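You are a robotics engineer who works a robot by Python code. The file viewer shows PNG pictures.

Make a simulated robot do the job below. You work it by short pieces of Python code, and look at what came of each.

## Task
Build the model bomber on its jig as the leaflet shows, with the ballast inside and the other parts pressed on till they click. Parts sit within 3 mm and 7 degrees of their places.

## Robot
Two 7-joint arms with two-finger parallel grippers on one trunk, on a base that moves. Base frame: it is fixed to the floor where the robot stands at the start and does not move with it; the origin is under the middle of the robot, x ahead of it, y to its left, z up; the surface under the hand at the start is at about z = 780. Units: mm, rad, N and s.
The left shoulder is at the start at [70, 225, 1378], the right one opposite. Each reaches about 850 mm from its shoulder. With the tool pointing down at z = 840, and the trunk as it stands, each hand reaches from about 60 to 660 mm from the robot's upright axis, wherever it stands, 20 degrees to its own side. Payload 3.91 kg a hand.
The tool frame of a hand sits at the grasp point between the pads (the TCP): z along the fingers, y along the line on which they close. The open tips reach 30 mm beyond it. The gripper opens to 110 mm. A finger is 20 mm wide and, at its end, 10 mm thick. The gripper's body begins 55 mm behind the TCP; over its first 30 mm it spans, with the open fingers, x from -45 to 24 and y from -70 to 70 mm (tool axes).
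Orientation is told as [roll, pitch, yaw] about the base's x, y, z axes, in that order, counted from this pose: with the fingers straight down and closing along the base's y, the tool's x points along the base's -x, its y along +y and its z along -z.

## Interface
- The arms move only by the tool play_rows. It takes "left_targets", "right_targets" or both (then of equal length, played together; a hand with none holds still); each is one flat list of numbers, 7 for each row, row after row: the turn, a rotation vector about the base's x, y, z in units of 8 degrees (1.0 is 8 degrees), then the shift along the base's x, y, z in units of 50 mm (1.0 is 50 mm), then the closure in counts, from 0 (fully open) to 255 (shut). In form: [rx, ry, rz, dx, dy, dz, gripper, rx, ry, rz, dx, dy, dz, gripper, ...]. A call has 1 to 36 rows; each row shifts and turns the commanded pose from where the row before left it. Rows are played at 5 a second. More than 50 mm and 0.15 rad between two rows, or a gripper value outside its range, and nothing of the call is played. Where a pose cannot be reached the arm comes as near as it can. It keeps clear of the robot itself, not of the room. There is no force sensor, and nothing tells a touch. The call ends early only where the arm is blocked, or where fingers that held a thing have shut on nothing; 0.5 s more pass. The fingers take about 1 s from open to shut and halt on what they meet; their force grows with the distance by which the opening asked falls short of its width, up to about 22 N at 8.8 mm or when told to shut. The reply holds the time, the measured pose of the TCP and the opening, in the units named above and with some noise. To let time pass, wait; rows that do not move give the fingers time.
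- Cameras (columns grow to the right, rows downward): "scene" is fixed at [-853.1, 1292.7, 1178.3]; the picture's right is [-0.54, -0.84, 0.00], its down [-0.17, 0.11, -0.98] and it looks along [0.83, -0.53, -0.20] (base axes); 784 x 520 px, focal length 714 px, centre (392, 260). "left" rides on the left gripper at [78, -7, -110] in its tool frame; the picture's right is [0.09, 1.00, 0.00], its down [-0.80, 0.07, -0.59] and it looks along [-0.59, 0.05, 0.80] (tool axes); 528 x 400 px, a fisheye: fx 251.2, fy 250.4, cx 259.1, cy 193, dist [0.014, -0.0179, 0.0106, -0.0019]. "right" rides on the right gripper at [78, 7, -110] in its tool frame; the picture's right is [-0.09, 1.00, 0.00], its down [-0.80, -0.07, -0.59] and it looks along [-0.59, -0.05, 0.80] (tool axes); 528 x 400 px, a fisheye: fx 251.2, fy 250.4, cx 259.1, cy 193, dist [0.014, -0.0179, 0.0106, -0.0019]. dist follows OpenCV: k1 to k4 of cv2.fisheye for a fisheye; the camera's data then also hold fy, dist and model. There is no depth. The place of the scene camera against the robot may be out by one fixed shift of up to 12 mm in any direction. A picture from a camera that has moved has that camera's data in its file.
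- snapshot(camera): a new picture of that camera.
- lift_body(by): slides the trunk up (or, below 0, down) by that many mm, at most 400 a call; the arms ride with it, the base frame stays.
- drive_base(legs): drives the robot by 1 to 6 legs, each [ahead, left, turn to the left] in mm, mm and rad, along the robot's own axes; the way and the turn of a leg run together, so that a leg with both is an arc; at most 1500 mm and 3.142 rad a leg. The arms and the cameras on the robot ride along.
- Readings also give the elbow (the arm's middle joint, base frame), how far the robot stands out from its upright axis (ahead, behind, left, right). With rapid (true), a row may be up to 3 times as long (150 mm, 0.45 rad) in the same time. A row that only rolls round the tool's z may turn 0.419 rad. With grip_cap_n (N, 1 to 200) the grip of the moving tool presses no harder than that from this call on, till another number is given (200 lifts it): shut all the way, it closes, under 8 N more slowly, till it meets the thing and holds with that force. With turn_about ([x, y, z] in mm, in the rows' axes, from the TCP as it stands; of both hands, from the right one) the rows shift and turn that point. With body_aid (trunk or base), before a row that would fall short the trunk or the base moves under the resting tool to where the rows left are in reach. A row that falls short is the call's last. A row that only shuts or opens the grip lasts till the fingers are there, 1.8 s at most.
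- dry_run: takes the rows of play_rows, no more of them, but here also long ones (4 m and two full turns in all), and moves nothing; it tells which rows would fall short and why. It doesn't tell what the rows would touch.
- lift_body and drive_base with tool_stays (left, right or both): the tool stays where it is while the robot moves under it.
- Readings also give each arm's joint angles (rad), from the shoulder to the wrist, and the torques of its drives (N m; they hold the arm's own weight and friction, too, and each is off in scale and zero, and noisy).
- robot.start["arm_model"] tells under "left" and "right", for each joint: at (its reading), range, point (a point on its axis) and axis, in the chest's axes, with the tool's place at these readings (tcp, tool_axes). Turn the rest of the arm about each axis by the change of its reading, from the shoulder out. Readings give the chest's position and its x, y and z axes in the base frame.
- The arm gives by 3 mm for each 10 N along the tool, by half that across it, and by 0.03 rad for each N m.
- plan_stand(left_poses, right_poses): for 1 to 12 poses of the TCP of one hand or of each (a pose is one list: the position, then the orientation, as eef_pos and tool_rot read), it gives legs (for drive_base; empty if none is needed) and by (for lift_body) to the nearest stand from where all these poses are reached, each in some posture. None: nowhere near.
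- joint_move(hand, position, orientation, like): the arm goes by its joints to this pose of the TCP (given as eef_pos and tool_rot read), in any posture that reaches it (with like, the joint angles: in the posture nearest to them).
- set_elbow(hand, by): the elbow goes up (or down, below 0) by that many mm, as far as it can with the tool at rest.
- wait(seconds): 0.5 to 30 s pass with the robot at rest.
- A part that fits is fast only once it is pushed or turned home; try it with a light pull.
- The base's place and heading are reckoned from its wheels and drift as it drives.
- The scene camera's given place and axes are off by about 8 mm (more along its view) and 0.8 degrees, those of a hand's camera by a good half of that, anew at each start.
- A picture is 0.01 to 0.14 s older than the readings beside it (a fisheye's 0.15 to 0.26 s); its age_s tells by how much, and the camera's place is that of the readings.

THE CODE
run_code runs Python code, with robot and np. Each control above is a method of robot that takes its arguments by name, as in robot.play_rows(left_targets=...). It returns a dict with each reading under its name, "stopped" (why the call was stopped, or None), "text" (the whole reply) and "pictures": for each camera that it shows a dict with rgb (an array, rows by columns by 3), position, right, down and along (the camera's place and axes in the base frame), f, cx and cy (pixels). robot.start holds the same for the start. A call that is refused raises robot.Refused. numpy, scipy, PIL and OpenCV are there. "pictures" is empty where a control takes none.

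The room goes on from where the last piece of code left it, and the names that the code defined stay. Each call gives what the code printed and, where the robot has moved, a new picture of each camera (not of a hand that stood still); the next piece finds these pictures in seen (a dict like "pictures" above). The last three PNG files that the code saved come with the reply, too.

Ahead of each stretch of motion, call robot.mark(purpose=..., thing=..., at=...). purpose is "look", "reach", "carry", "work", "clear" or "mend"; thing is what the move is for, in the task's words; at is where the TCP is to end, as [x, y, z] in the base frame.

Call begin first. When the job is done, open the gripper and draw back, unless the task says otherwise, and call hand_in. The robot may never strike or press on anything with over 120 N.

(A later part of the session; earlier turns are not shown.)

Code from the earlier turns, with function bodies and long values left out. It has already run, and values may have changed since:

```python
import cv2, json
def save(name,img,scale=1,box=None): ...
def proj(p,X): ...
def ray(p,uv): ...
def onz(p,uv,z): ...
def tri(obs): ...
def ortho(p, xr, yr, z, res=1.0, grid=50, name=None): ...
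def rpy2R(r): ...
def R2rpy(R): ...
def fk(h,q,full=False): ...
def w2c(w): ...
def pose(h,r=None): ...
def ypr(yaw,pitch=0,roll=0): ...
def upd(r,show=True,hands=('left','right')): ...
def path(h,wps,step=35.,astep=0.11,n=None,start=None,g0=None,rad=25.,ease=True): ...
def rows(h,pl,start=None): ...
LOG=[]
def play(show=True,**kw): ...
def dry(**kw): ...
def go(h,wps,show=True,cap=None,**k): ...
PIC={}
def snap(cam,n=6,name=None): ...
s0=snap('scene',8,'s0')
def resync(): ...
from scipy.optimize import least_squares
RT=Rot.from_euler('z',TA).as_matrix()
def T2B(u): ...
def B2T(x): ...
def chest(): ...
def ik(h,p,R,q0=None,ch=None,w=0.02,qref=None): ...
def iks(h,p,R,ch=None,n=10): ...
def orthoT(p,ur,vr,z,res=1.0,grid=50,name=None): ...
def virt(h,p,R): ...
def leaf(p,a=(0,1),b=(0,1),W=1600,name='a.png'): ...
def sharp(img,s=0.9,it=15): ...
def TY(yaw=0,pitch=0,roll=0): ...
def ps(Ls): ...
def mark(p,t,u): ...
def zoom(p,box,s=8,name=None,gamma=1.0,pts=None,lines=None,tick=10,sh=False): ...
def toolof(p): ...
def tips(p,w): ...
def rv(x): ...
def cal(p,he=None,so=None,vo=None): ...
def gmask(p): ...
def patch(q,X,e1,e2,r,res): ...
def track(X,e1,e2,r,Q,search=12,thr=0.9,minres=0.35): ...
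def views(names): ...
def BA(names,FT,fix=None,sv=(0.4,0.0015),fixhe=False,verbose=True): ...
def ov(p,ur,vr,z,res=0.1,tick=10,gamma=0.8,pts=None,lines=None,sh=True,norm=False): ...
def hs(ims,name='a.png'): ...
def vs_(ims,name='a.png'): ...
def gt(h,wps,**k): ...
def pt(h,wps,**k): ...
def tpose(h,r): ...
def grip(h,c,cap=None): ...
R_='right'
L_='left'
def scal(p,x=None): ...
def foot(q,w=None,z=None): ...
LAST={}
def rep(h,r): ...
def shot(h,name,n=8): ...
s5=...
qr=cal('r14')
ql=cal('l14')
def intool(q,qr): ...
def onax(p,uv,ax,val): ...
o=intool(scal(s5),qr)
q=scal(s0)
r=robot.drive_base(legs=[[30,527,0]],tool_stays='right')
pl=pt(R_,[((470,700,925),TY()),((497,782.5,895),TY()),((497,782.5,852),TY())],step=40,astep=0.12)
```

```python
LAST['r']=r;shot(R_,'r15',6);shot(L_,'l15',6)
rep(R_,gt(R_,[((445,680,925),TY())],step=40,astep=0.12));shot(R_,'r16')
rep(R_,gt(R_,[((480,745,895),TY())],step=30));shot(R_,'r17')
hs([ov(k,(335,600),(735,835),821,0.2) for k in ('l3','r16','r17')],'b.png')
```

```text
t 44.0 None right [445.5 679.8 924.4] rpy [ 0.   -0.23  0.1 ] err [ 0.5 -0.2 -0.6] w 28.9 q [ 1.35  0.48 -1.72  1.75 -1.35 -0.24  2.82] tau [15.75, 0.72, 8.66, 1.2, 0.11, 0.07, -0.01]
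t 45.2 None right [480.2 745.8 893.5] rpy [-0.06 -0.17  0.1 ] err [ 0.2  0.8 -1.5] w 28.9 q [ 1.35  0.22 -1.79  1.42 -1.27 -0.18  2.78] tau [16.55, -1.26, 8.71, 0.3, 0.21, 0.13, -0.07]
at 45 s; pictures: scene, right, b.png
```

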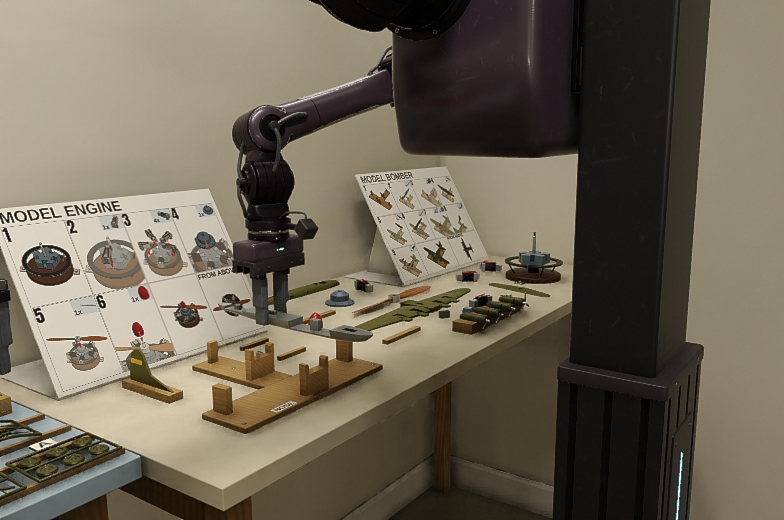

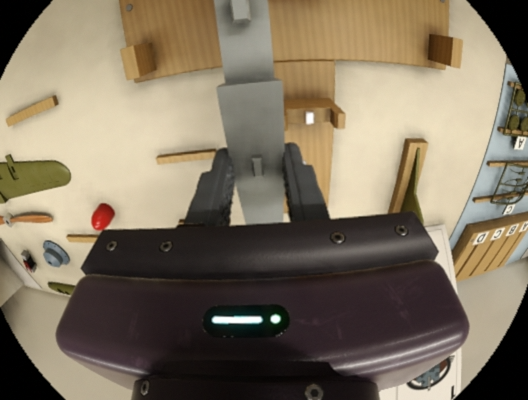

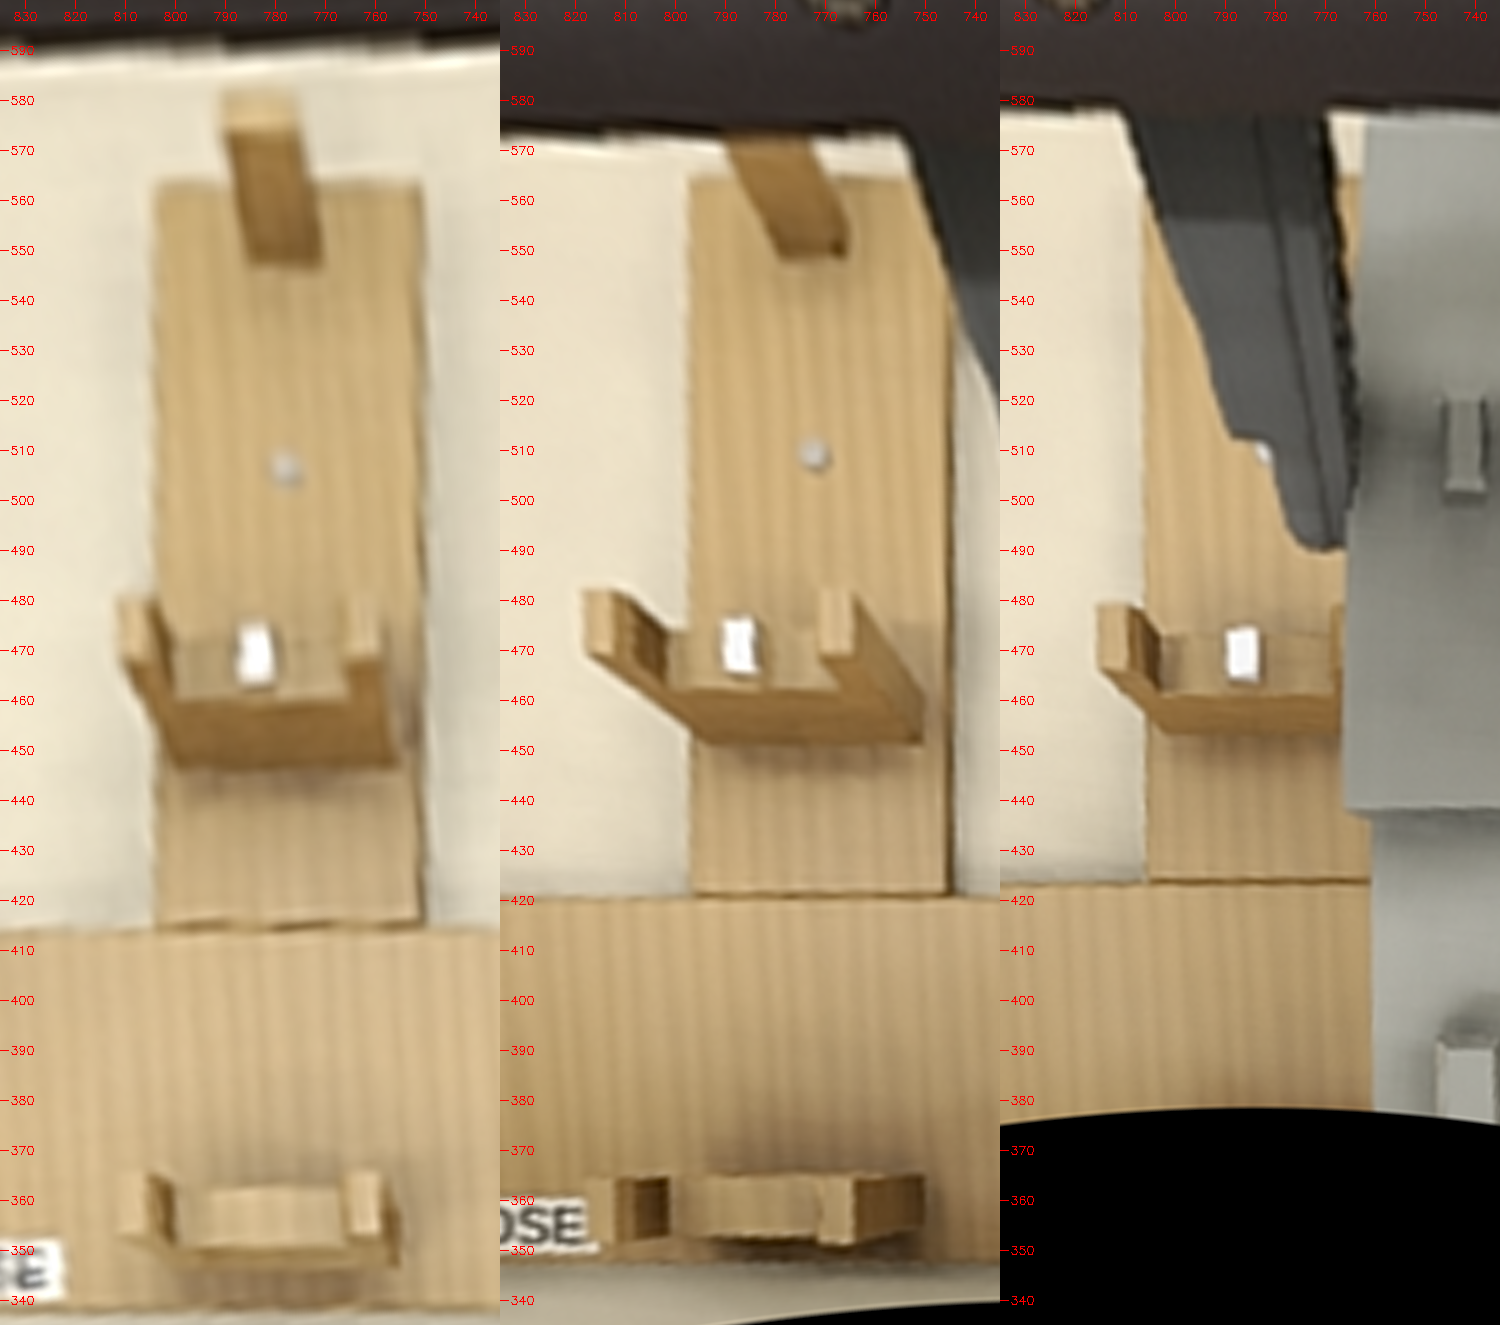

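```python
rep(R_,gt(R_,[((497.6,784.5,880),TY(-0.6)),((497.6,784.5,872),TY(-0.6))],step=20,rad=6));shot(R_,'r18')
q=cal('r18');print(q['t'],np.degrees(R2rpy(q['R'])))
zt=q['t'][2]-18.3
hs([ov('r18',(395,545),(750,820),z,0.13) for z in (zt,837,789)],'a.png');print(zt)
s6=snap('scene',6);zoom(s6,(200,300,390,420),8,'b.png',0.8)
```

```text
t 46.5 None right [496.6 783.3 871.8] rpy [ 0.06  0.   -0.3 ] err [-1.  -1.2 -0.2] w 28.9 q [ 1.3   0.06 -1.8   1.19 -1.24 -0.16  2.72] tau [17.16, -1.04, 8.2, 0.56, 0.14, 0.12, -0.01]
[496.84521184 783.57140983 872.08010431] [ 0.01208959 -0.02062412 -0.26178712]
853.7801043123332
at 46 s; pictures: scene, right, a.png, b.png
```

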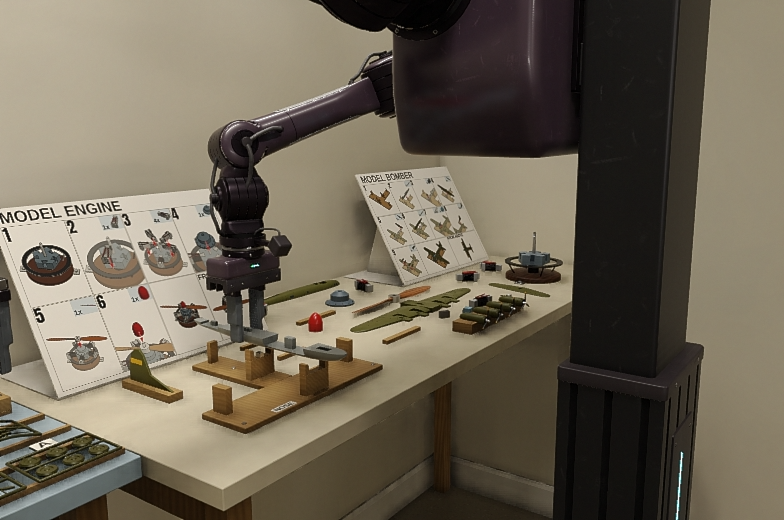

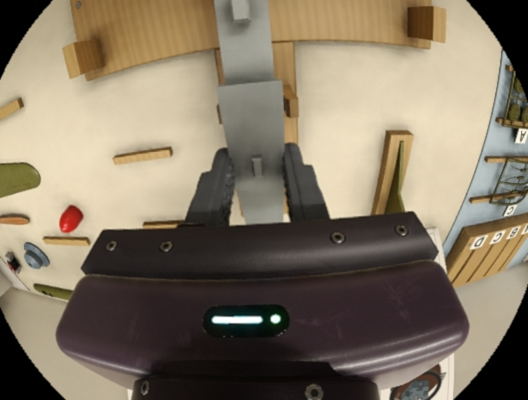

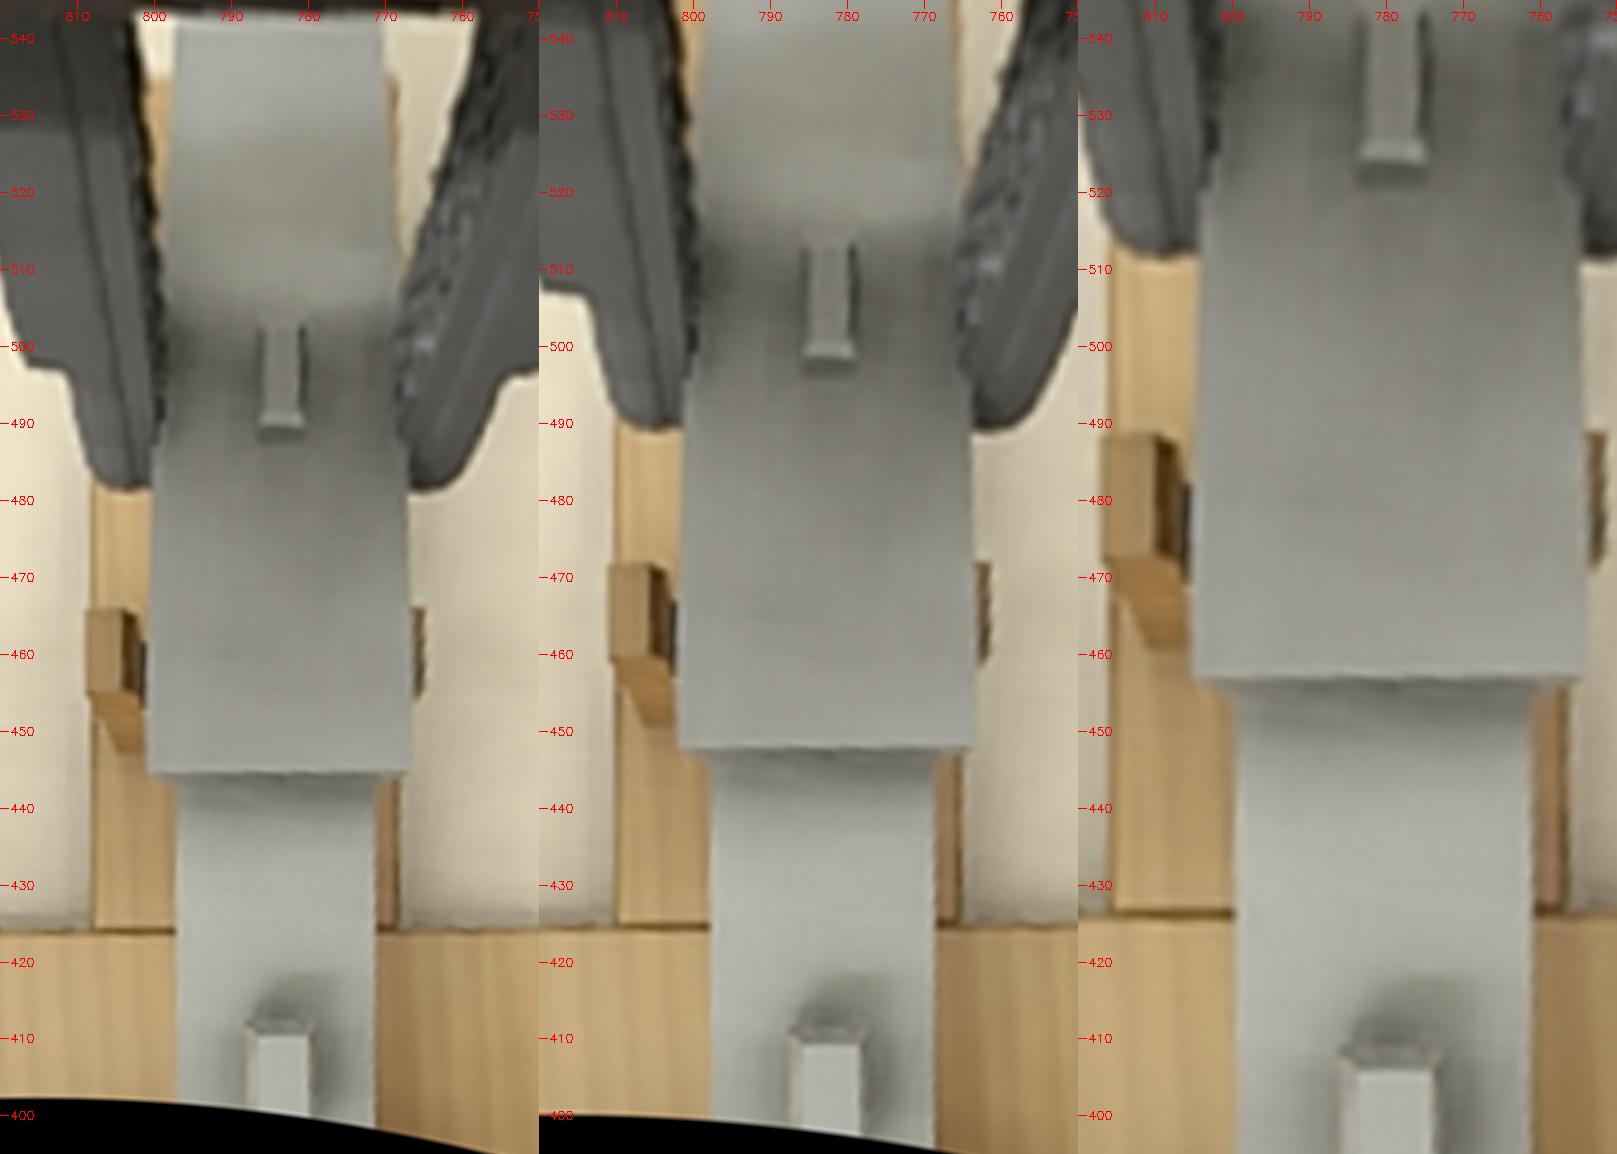

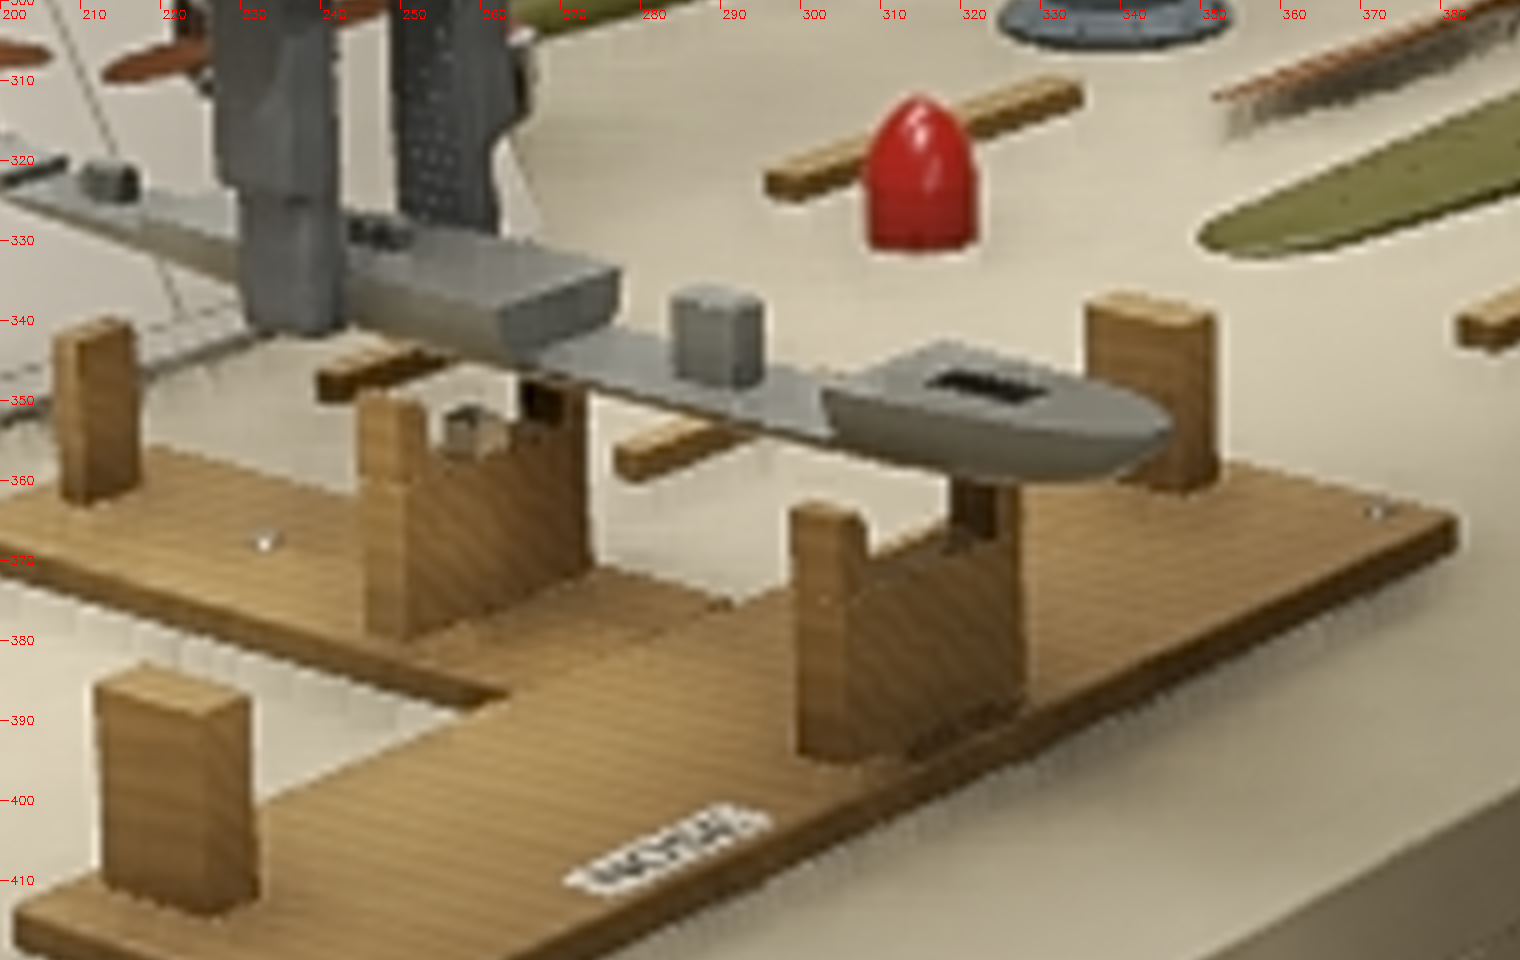

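```python
rep(R_,gt(R_,[((498.2,786.6,868),TY(-0.5)),((498.2,786.6,861),TY(-0.5))],step=5,rad=2));shot(R_,'r19')
q=cal('r19');print(q['t'],np.degrees(R2rpy(q['R'])))
zt=q['t'][2]-18.3
hs([ov('r19',(405,535),(750,820),z,0.13) for z in (zt,834,789)],'a.png');print(zt)
```

```text
t 47.8 None right [500.3 788.  860.6] rpy [-0.17  0.11 -0.36] err [ 2.1  1.4 -0.4] w 28.9 q [ 1.28  0.03 -1.82  1.14 -1.22 -0.16  2.7 ] tau [17.09, -1.75, 7.76, 0.71, 0.15, 0.13, -0.01]
[499.89450597 787.4043579  860.60349923] [-0.11364467  0.09401147 -0.31757295]
842.3034992348116
at 48 s; pictures: scene, right, a.png
```

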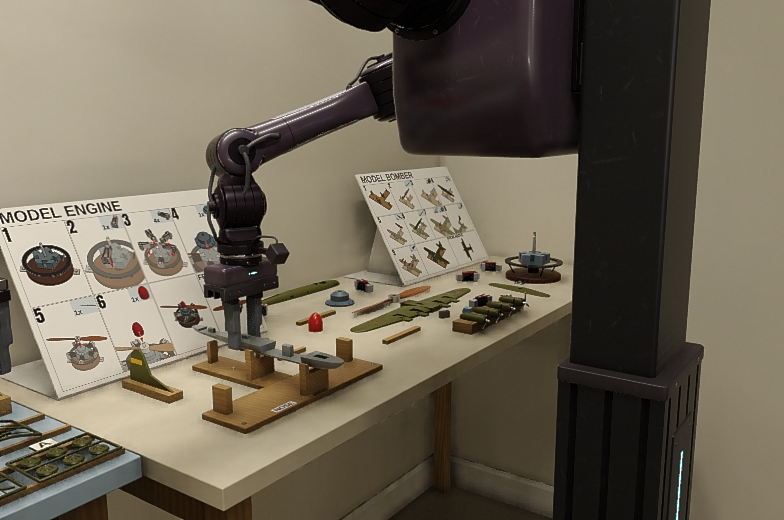

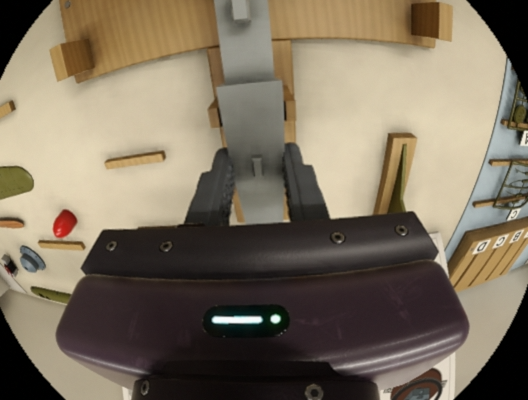

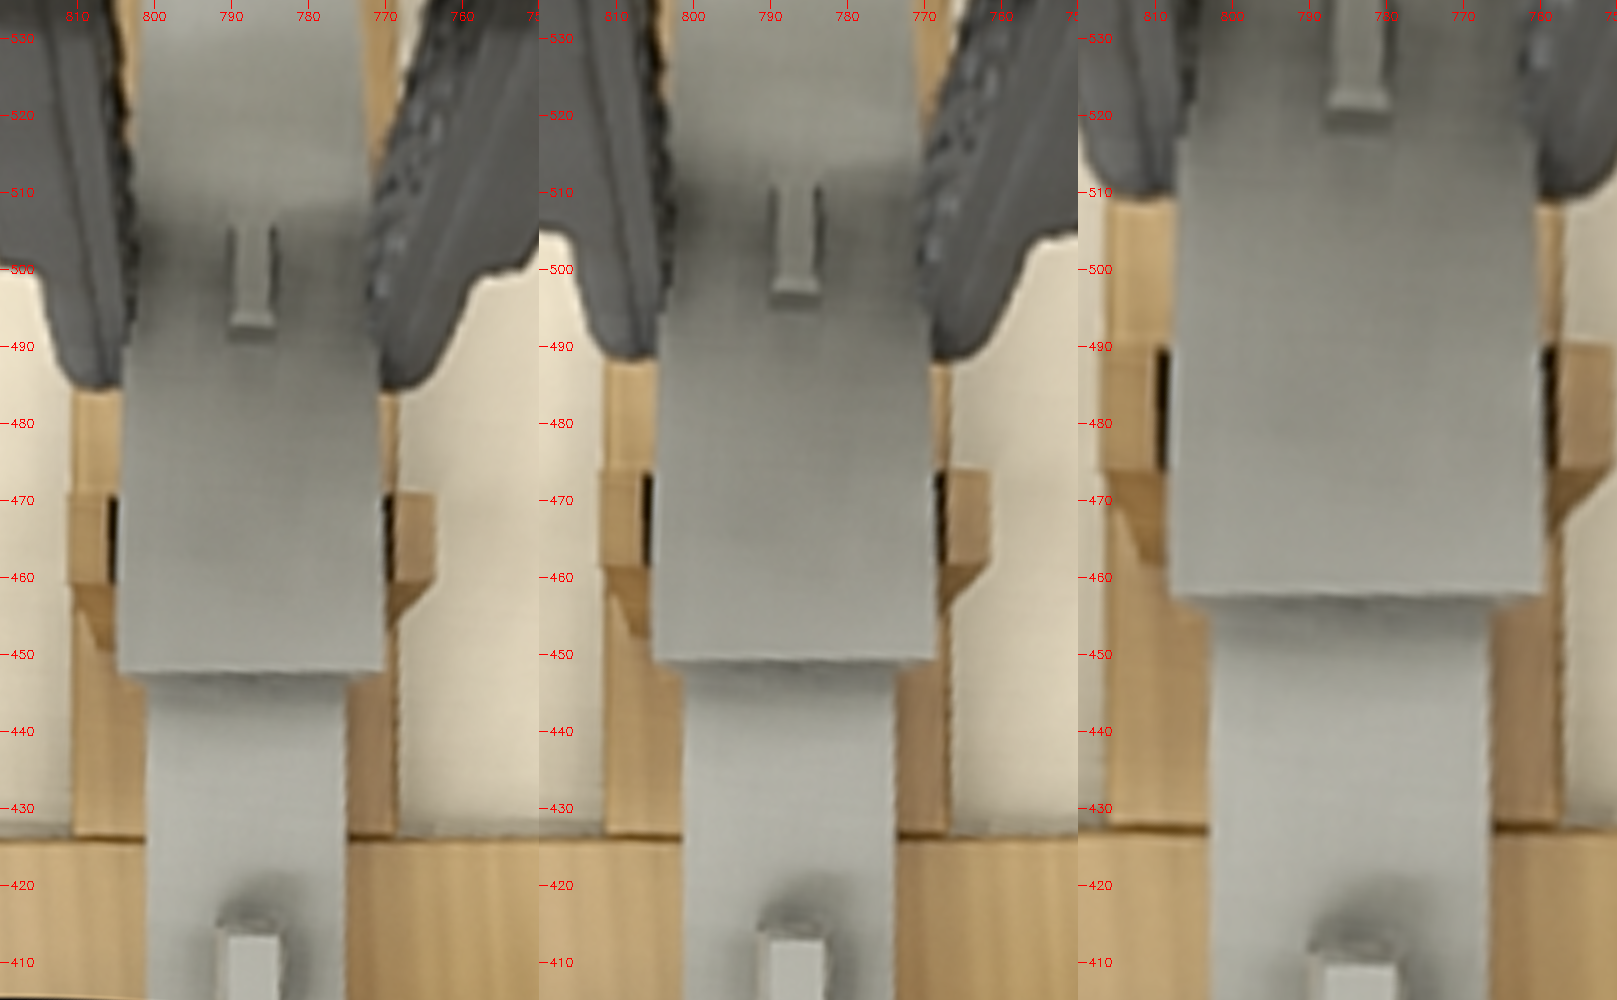

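```python
mark('work','lower fuselage half',(497.4,786.1,852))
rep(R_,gt(R_,[((497.4,786.1,858),TY(-0.5)),((497.4,786.1,849),TY(-0.5))],step=4,rad=1));shot(R_,'r20')
q=cal('r20');print(q['t'],np.degrees(R2rpy(q['R'])))
zt=q['t'][2]-18.3
hs([ov('r20',(405,535),(750,820),z,0.13) for z in (zt,834,789)],'a.png');print(zt)
s6=snap('scene',6);zoom(s6,(180,300,380,420),8,'b.png',0.8)
```

```text
t 49.3 None right [500.4 787.2 853.9] rpy [-0.06  0.   -0.24] err [3.  1.1 4.9] w 28.9 q [ 1.28  0.02 -1.85  1.12 -1.19 -0.14  2.69] tau [10.77, -2.94, 5.23, 1.14, 0.37, 0.9, 0.03]
[500.07984837 786.03989869 853.6262045 ] [-0.09497382 -0.01319988 -0.19101617]
835.3262045041561
at 49 s; pictures: scene, right, a.png, b.png
```

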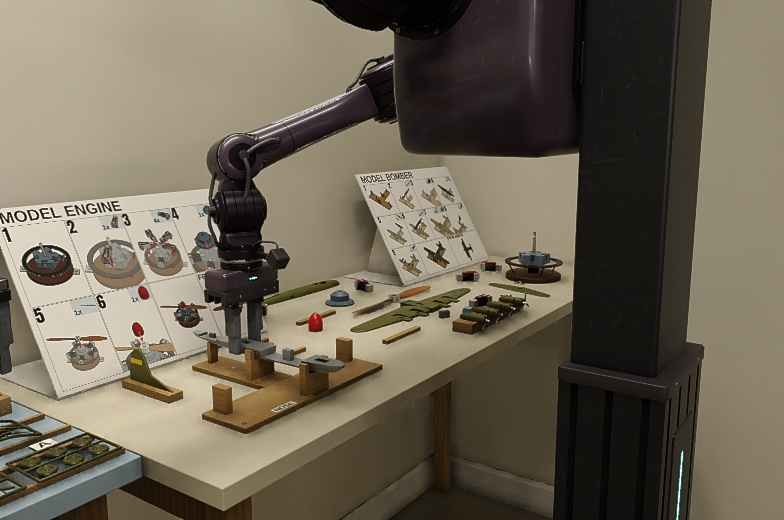

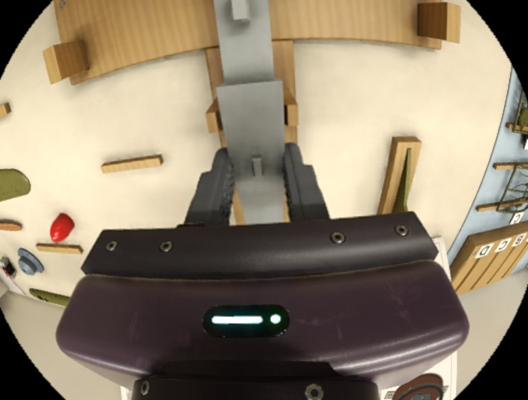

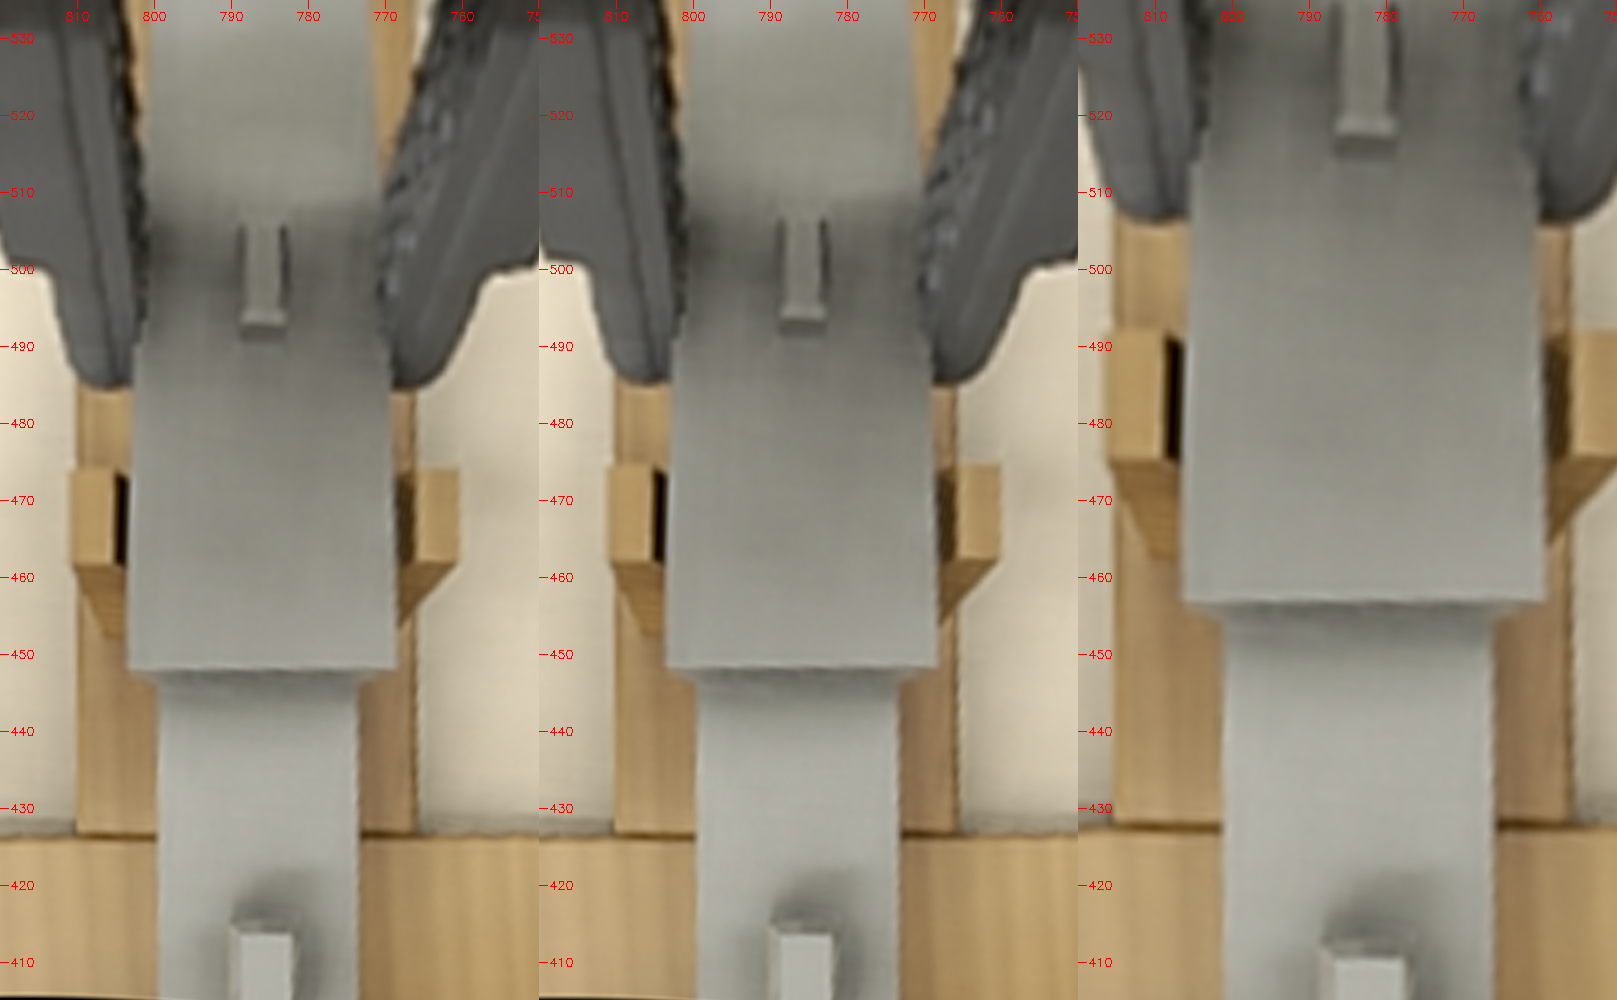

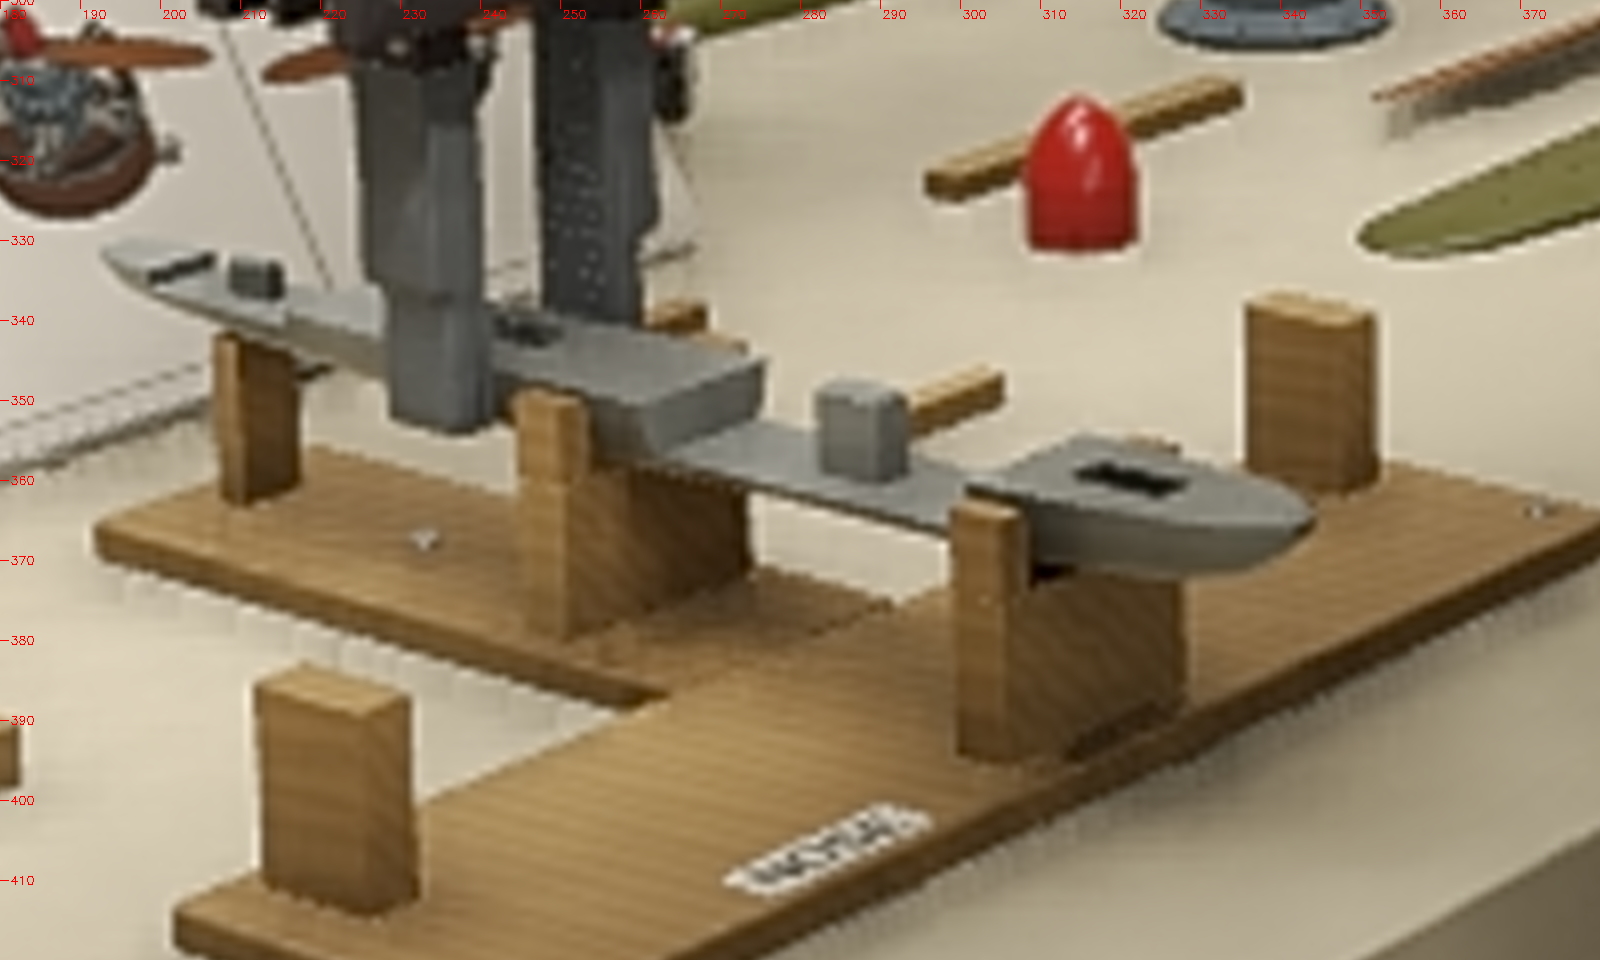

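```python
def gray(p): return np.clip(p['rgb'].mean(2),0,255).astype(np.uint8)
def hp(p):
    g=np.log(p['rgb'].mean(2).astype(np.float32)+5);g=g-cv2.GaussianBlur(g,(0,0),4);return np.clip(128+g*200,0,255).astype(np.uint8)
def rel(a,b,excl=None,z=795):
    """true motion of the TCP from picture a to b, by the still background"""
    A,B=cal(a),cal(b);m=1-np.maximum(gmask(PIC[a]),gmask(PIC[b]));m=cv2.erode(m,np.ones((11,11),np.uint8))
    for (x0,y0,x1,y1) in (excl or []): m[y0:y1,x0:x1]=0
    ga,gb=hp(A),hp(B)
    p0=cv2.goodFeaturesToTrack(ga,200,0.02,6,mask=m)
    p1,st,er=cv2.calcOpticalFlowPyrLK(ga,gb,p0,None,winSize=(11,11),maxLevel=2)
    ok=st.ravel()==1;p0=p0[ok,0];p1=p1[ok,0]
    X=onz(A,p0,z);k=(ray(A,p0)[:,2]<-0.25)&(X[:,0]>265)&(X[:,0]<850);X=X[k];p1=p1[k]
    def f(x):
        q=dict(A);W=rv(x[3:]);q['position']=A['t']+x[:3]+W@(A['position']-A['t'])
        for k in ('right','down','along'): q[k]=W@A[k]
        return (proj(q,X)-p1).ravel()
    s=least_squares(f,np.zeros(6),loss='soft_l1',f_scale=0.15)
    print('moved',s.x[:3].round(2),np.degrees(s.x[3:]).round(2),'n',len(X),'res',np.median(abs(s.fun)).round(2));return s.x
def force(h,r0,r1):
    q=np.array(r1[h+'_joint angles']);c,C=chest();J=np.zeros((3,7));p,R=fk(h,q)
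    for i in range(7):
        d=q.copy();d[i]+=1e-5;J[:,i]=RT.T@C@(fk(h,d)[0]-p)/1e-5/1000
    dt=np.array(r1[h+'_joint torques'])-r0[h+'_joint torques'];w=np.array([1,1,1.5,1.5,3,3,0])
    return np.linalg.lstsq(J.T*w[:,None],dt*w,rcond=None)[0].round(1)
FREE=LOG[-2][1];print('press',force(R_,FREE,LOG[-1][1]))
r=rep(R_,gt(R_,[((498.2,786.1,855.6),TY(-0.4))],step=3.5));shot(R_,'r21');print('pull',force(R_,FREE,r))
rel('r20','r21',[(205,0,300,230)]);rel('r19','r20',[(205,0,300,230)]);
```

```text
press [ -2.5   2.4 -12.7]
t 50.3 None right [498.  787.  855.2] rpy [ 0.   -0.11 -0.36] err [-0.2  0.9 -0.4] w 28.9 q [ 1.29  0.03 -1.84  1.13 -1.19 -0.14  2.7 ] tau [16.88, -1.66, 7.93, 0.99, -0.13, 0.49, 0.01]
pull [-1.6 -0.5  1.4]
moved [ 0.   -0.05  0.57] [ 0.04 -0.07 -0.02] n 106 res 0.06
moved [ 0.02 -0.22 -7.64] [-0.09  0.02  0.05] n 115 res 0.16
at 50 s; pictures: scene
```

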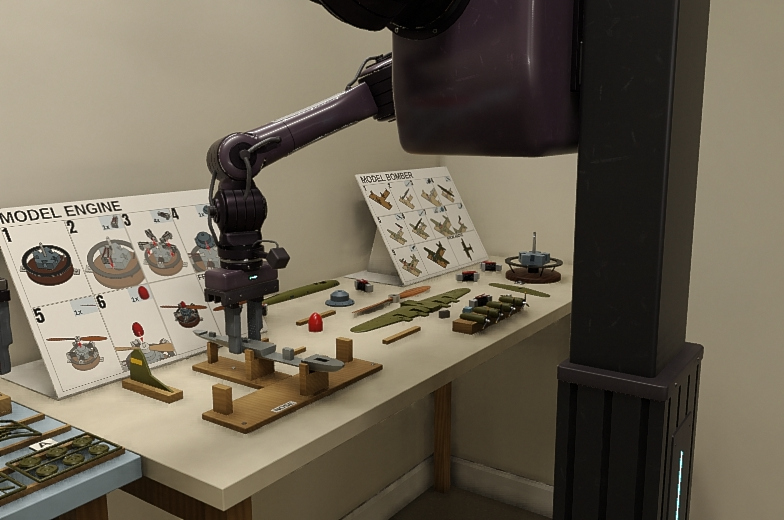

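```python
r=rep(R_,gt(R_,[((498.2,786.1,857.4),TY(-0.4))],step=3.5));shot(R_,'r22');print('pull',force(R_,FREE,r))
rel('r21','r22',[(205,0,300,230)]);
def inhand(a,b,box):
    x0,y0,x1,y1=box;A=hp(PIC[a])[y0:y1,x0:x1].astype(np.float32);B=hp(PIC[b]).astype(np.float32)
    M=np.array([[1,0,x0],[0,1,y0]],np.float32)
    try:
        c,M=cv2.findTransformECC(A,B,M,cv2.MOTION_TRANSLATION,(3,100,1e-6),None,1);print('part in picture moved',(M[:,2]-[x0,y0]).round(2),round(c,2))
    except Exception as e: print('no match')
inhand('r20','r22',(248,150,268,180));inhand('r20','r22',(226,3,254,28))
```

```text
t 50.8 None right [498.8 786.8 856. ] rpy [-0.23  0.06 -0.36] err [ 0.6  0.7 -1.4] w 28.9 q [ 1.29  0.02 -1.84  1.13 -1.2  -0.14  2.7 ] tau [17.42, -3.24, 8.84, 0.79, 0.49, 0.58, 0.01]
pull [-0.6  1.9  1.7]
moved [-0.09 -0.04  2.19] [-0.03 -0.02 -0.04] n 99 res 0.07
part in picture moved [0.03 0.05] 0.99
part in picture moved [0.16 0.02] 0.99
at 51 s; pictures: scene
```

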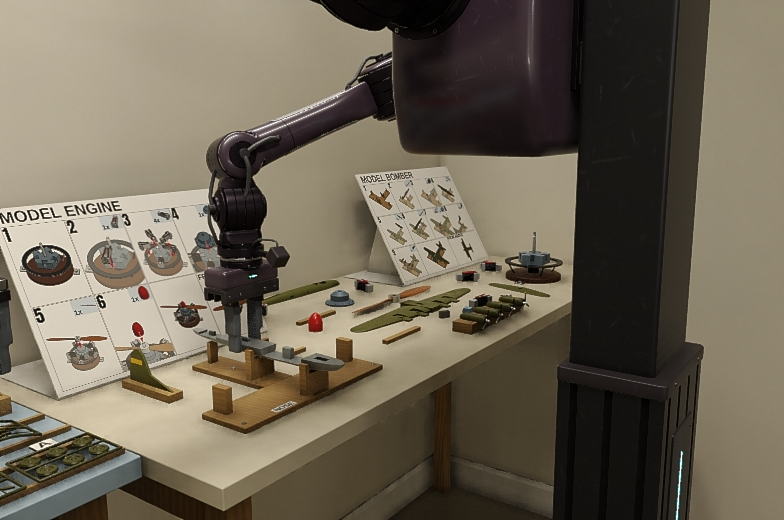

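```python
mark('work','lower fuselage half',(498,786.1,853))
r=rep(R_,gt(R_,[((498.2,786.3,863),TY(-0.4))],step=6));shot(R_,'r23',4);UP=r
r=rep(R_,gt(R_,[((497.8,786.1,857),TY(-0.4)),((497.4,786.1,844.5),TY(-0.4))],step=5,rad=1));shot(R_,'r24');print('press',force(R_,FREE,r))
EX=[(205,0,300,230)]
rel('r20','r23',EX);rel('r20','r24',EX);inhand('r20','r24',(248,150,268,180));inhand('r20','r24',(226,3,254,28))
r=rep(R_,gt(R_,[((498.2,786.1,855.6),TY(-0.4))],step=5));shot(R_,'r25');print('pull',force(R_,FREE,r));rel('r20','r25',EX);inhand('r20','r25',(248,150,268,180))
```

```text
t 52.0 None right [499.7 786.5 863.1] rpy [ 0.06  0.23 -0.3 ] err [1.5 0.2 0.1] w 28.9 q [ 1.3   0.04 -1.83  1.15 -1.21 -0.14  2.71] tau [17.54, -1.51, 7.94, 0.02, 0.13, 0.22, -0.08]
t 53.4 None right [500.3 785.1 853.1] rpy [-0.06  0.11 -0.3 ] err [ 2.9 -1.   8.6] w 28.9 q [ 1.28  0.02 -1.84  1.11 -1.2  -0.15  2.68] tau [6.88, -2.26, 3.31, 0.32, 0.65, 0.6, -0.04]
press [ -1.    3.1 -23.1]
moved [-1.19  0.11  9.29] [ 0.15 -0.07 -0.02] n 106 res 0.17
moved [ 0.   -0.7  -0.01] [ 0.01 -0.03 -0.03] n 106 res 0.06
part in picture moved [-0.06  0.05] 1.0
part in picture moved [0.07 0.02] 1.0
t 54.5 None right [499.6 785.1 855.5] rpy [-0.06 -0.11 -0.3 ] err [ 1.4 -1.  -0.1] w 28.9 q [ 1.28  0.03 -1.83  1.13 -1.2  -0.16  2.69] tau [17.17, -1.44, 7.99, 1.15, -0.15, 0.4, 0.01]
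pull [-1.5 -0.7  2. ]
moved [-0.   -0.67  0.06] [0.04 0.04 0.  ] n 106 res 0.06
part in picture moved [0.03 0.01] 1.0
at 55 s; pictures: scene, right
```

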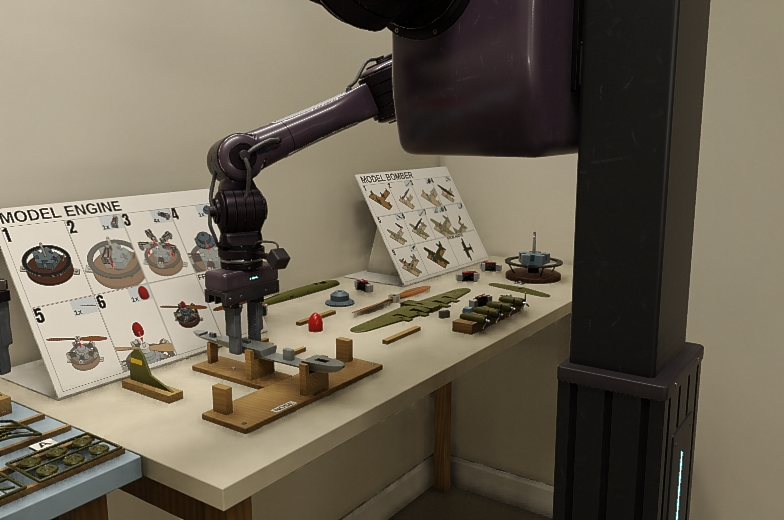

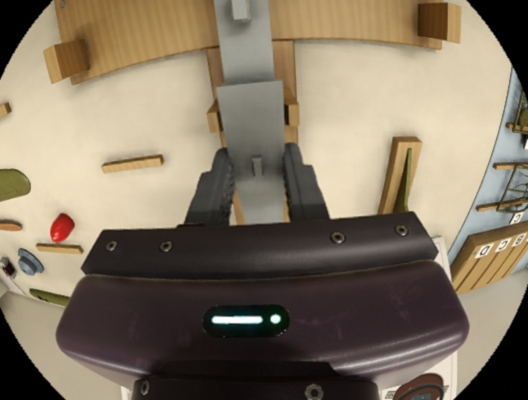

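```python
r=rep(R_,gt(R_,[((498.2,786.1,856.6),TY(-0.4))],step=5));shot(R_,'r26');print('pull',force(R_,FREE,r));rel('r24','r26',EX);inhand('r20','r26',(248,150,268,180))
```

```text
t 55.0 None right [500.1 785.3 856.3] rpy [-0.06  0.   -0.41] err [ 1.9 -0.8 -0.3] w 28.9 q [ 1.28  0.03 -1.83  1.13 -1.2  -0.15  2.7 ] tau [16.9, -1.49, 7.9, 0.95, -0.1, 0.48, -0.06]
pull [-1.4 -0.5  1.3]
moved [-0.13  0.16  1.76] [ 0.06 -0.12 -0.04] n 110 res 0.07
part in picture moved [0.01 0.05] 0.99
at 55 s; pictures: scene
```

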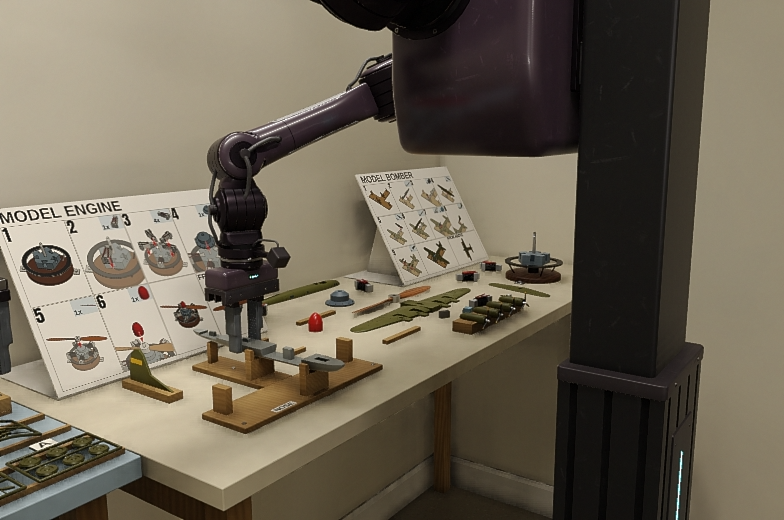

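```python
pl=pt(R_,[((498.2,786.3,862),TY(-0.4))],step=6)
pl+=pt(R_,[((497.8,786.2,857),TY(-0.4)),((497.4,786.2,845),TY(-0.4))],step=5,rad=1,start=pl[-1][:2])
r=rep(R_,play(False,right=pl));shot(R_,'r27');x=rel('r24','r27',EX)
if abs(x[2])<0.4:
    mark('clear','lower fuselage half',(470,760,930))
    rep(R_,gt(R_,[((498.2,786.2,853),TY(-0.4))],step=5))
    grip(R_,w2c(46))
    rep(R_,gt(R_,[((498,786,905),TY(0)),((385,715,930),TY(20),w2c(40))],step=30,rad=15));shot(R_,'r28')
    hs([ov('r28',(290,540),(735,835),835,0.2)],'a.png')
```

```text
t 56.5 None right [499.1 788.2 851.5] rpy [ 0.06  0.06 -0.24] err [1.7 2.  6.5] w 28.9 q [ 1.27  0.02 -1.83  1.1  -1.2  -0.15  2.68] tau [7.45, -0.98, 3.42, 0.52, 0.69, 0.33, 0.05]
moved [-0.    0.66 -0.03] [0.05 0.07 0.04] n 110 res 0.06
t 57.3 None right [499.1 788.2 851.6] rpy [-0.06  0.06 -0.24] err [ 0.9  2.  -1.4] w 28.9 q [ 1.27  0.02 -1.83  1.11 -1.2  -0.16  2.68] tau [16.01, -1.7, 7.61, 1.05, 0.18, 0.33, 0.05]
t 58.1 None right [499.4 786.4 853.3] rpy [-0.06 -0.11 -0.18] err [1.2 0.2 0.3] w 46.3 q [ 1.27  0.03 -1.83  1.12 -1.2  -0.16  2.68] tau [17.56, -1.49, 7.71, 0.32, 0.13, 0.15, -0.04]
t 60.2 None right [385.3 716.7 929.9] rpy [-0.29 -0.06 20.16] err [ 0.3  1.7 -0.1] w 40.0 q [ 1.48  0.36 -1.9   1.91 -1.26 -0.2   2.76] tau [13.74, -0.14, 8.49, 0.8, 0.04, 0.22, 0.02]
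at 60 s; pictures: scene, right, a.png
```

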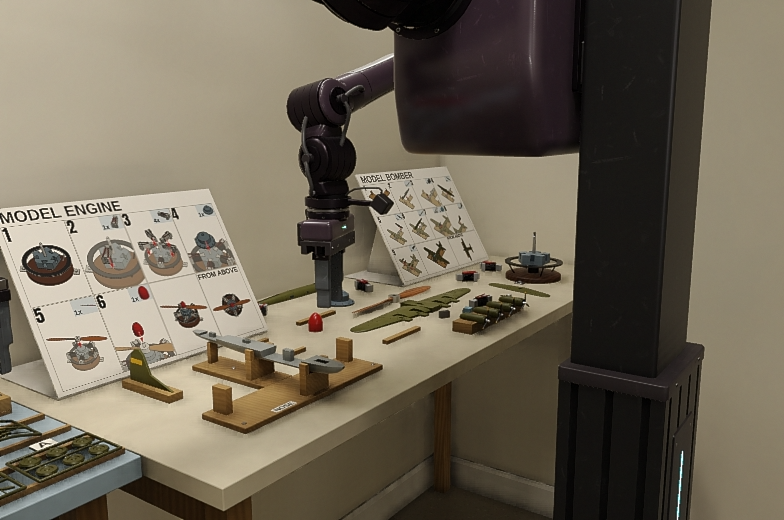

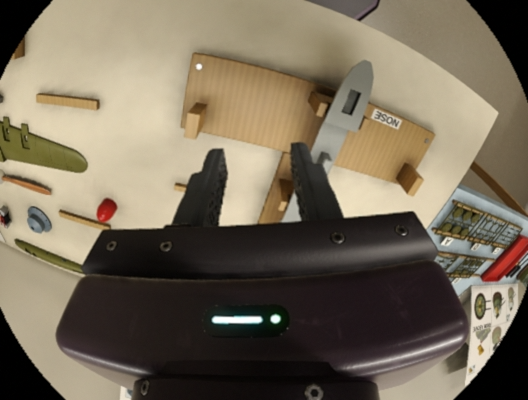

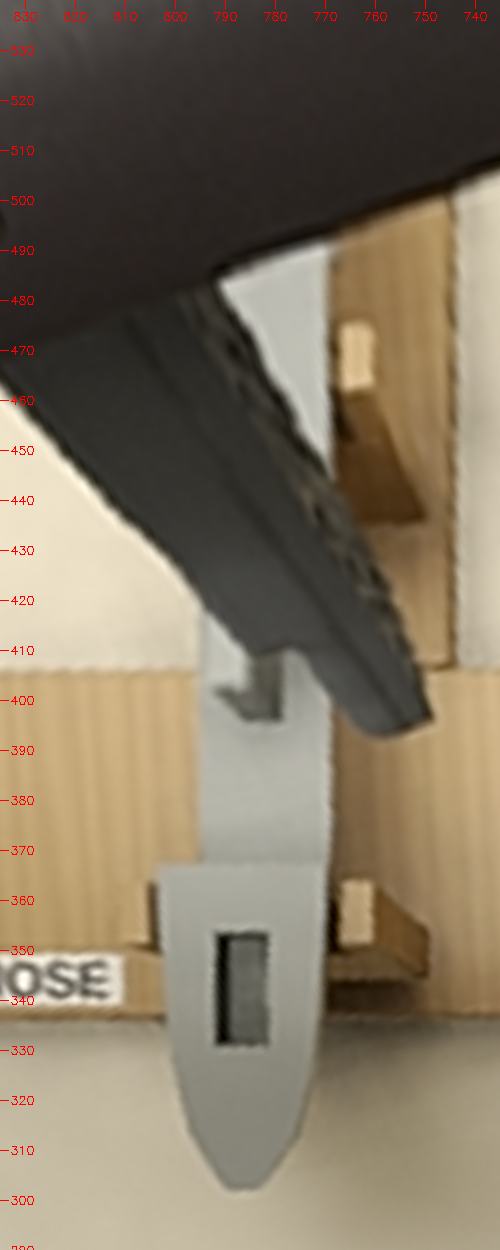

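```python
mark('reach','ballast',(428,311,817))
pl=pt(R_,[((420,370,915),TY(58),w2c(32))],step=42);d=dry(right=pl)
rep(R_,play(False,right=pl));shot(R_,'r29')
rep(R_,gt(R_,[((428,312,870),TY(66)),((428,312,845),TY(66))],step=28,rad=10));shot(R_,'r30')
q=cal('r30');print(q['t'])
hs([ov(k,(400,460),(280,340),794,0.115,lines=foot(q)) for k in ('r13','r29','r30')],'a.png')
```

```text
every row is in reach
t 63.4 None right [420.4 370.3 915.7] rpy [ 0.11 -0.17 58.14] err [0.4 0.3 0.7] w 31.2 q [ 1.68  1.3  -2.17  1.84 -1.08 -0.09  1.06] tau [9.76, -1.26, 8.18, -0.04, 0.02, 0.04, 0.01]
t 64.9 None right [427.4 311.4 844. ] rpy [-0.06  0.06 66.22] err [-0.6 -0.6 -1. ] w 31.2 q [ 1.45  1.24 -2.14  1.56 -0.88 -0.04  0.74] tau [11.34, 2.21, 7.18, -0.43, 0.14, 0.01, 0.01]
[426.99748587 311.27161523 843.89410926]
at 65 s; pictures: scene, right, a.png
```

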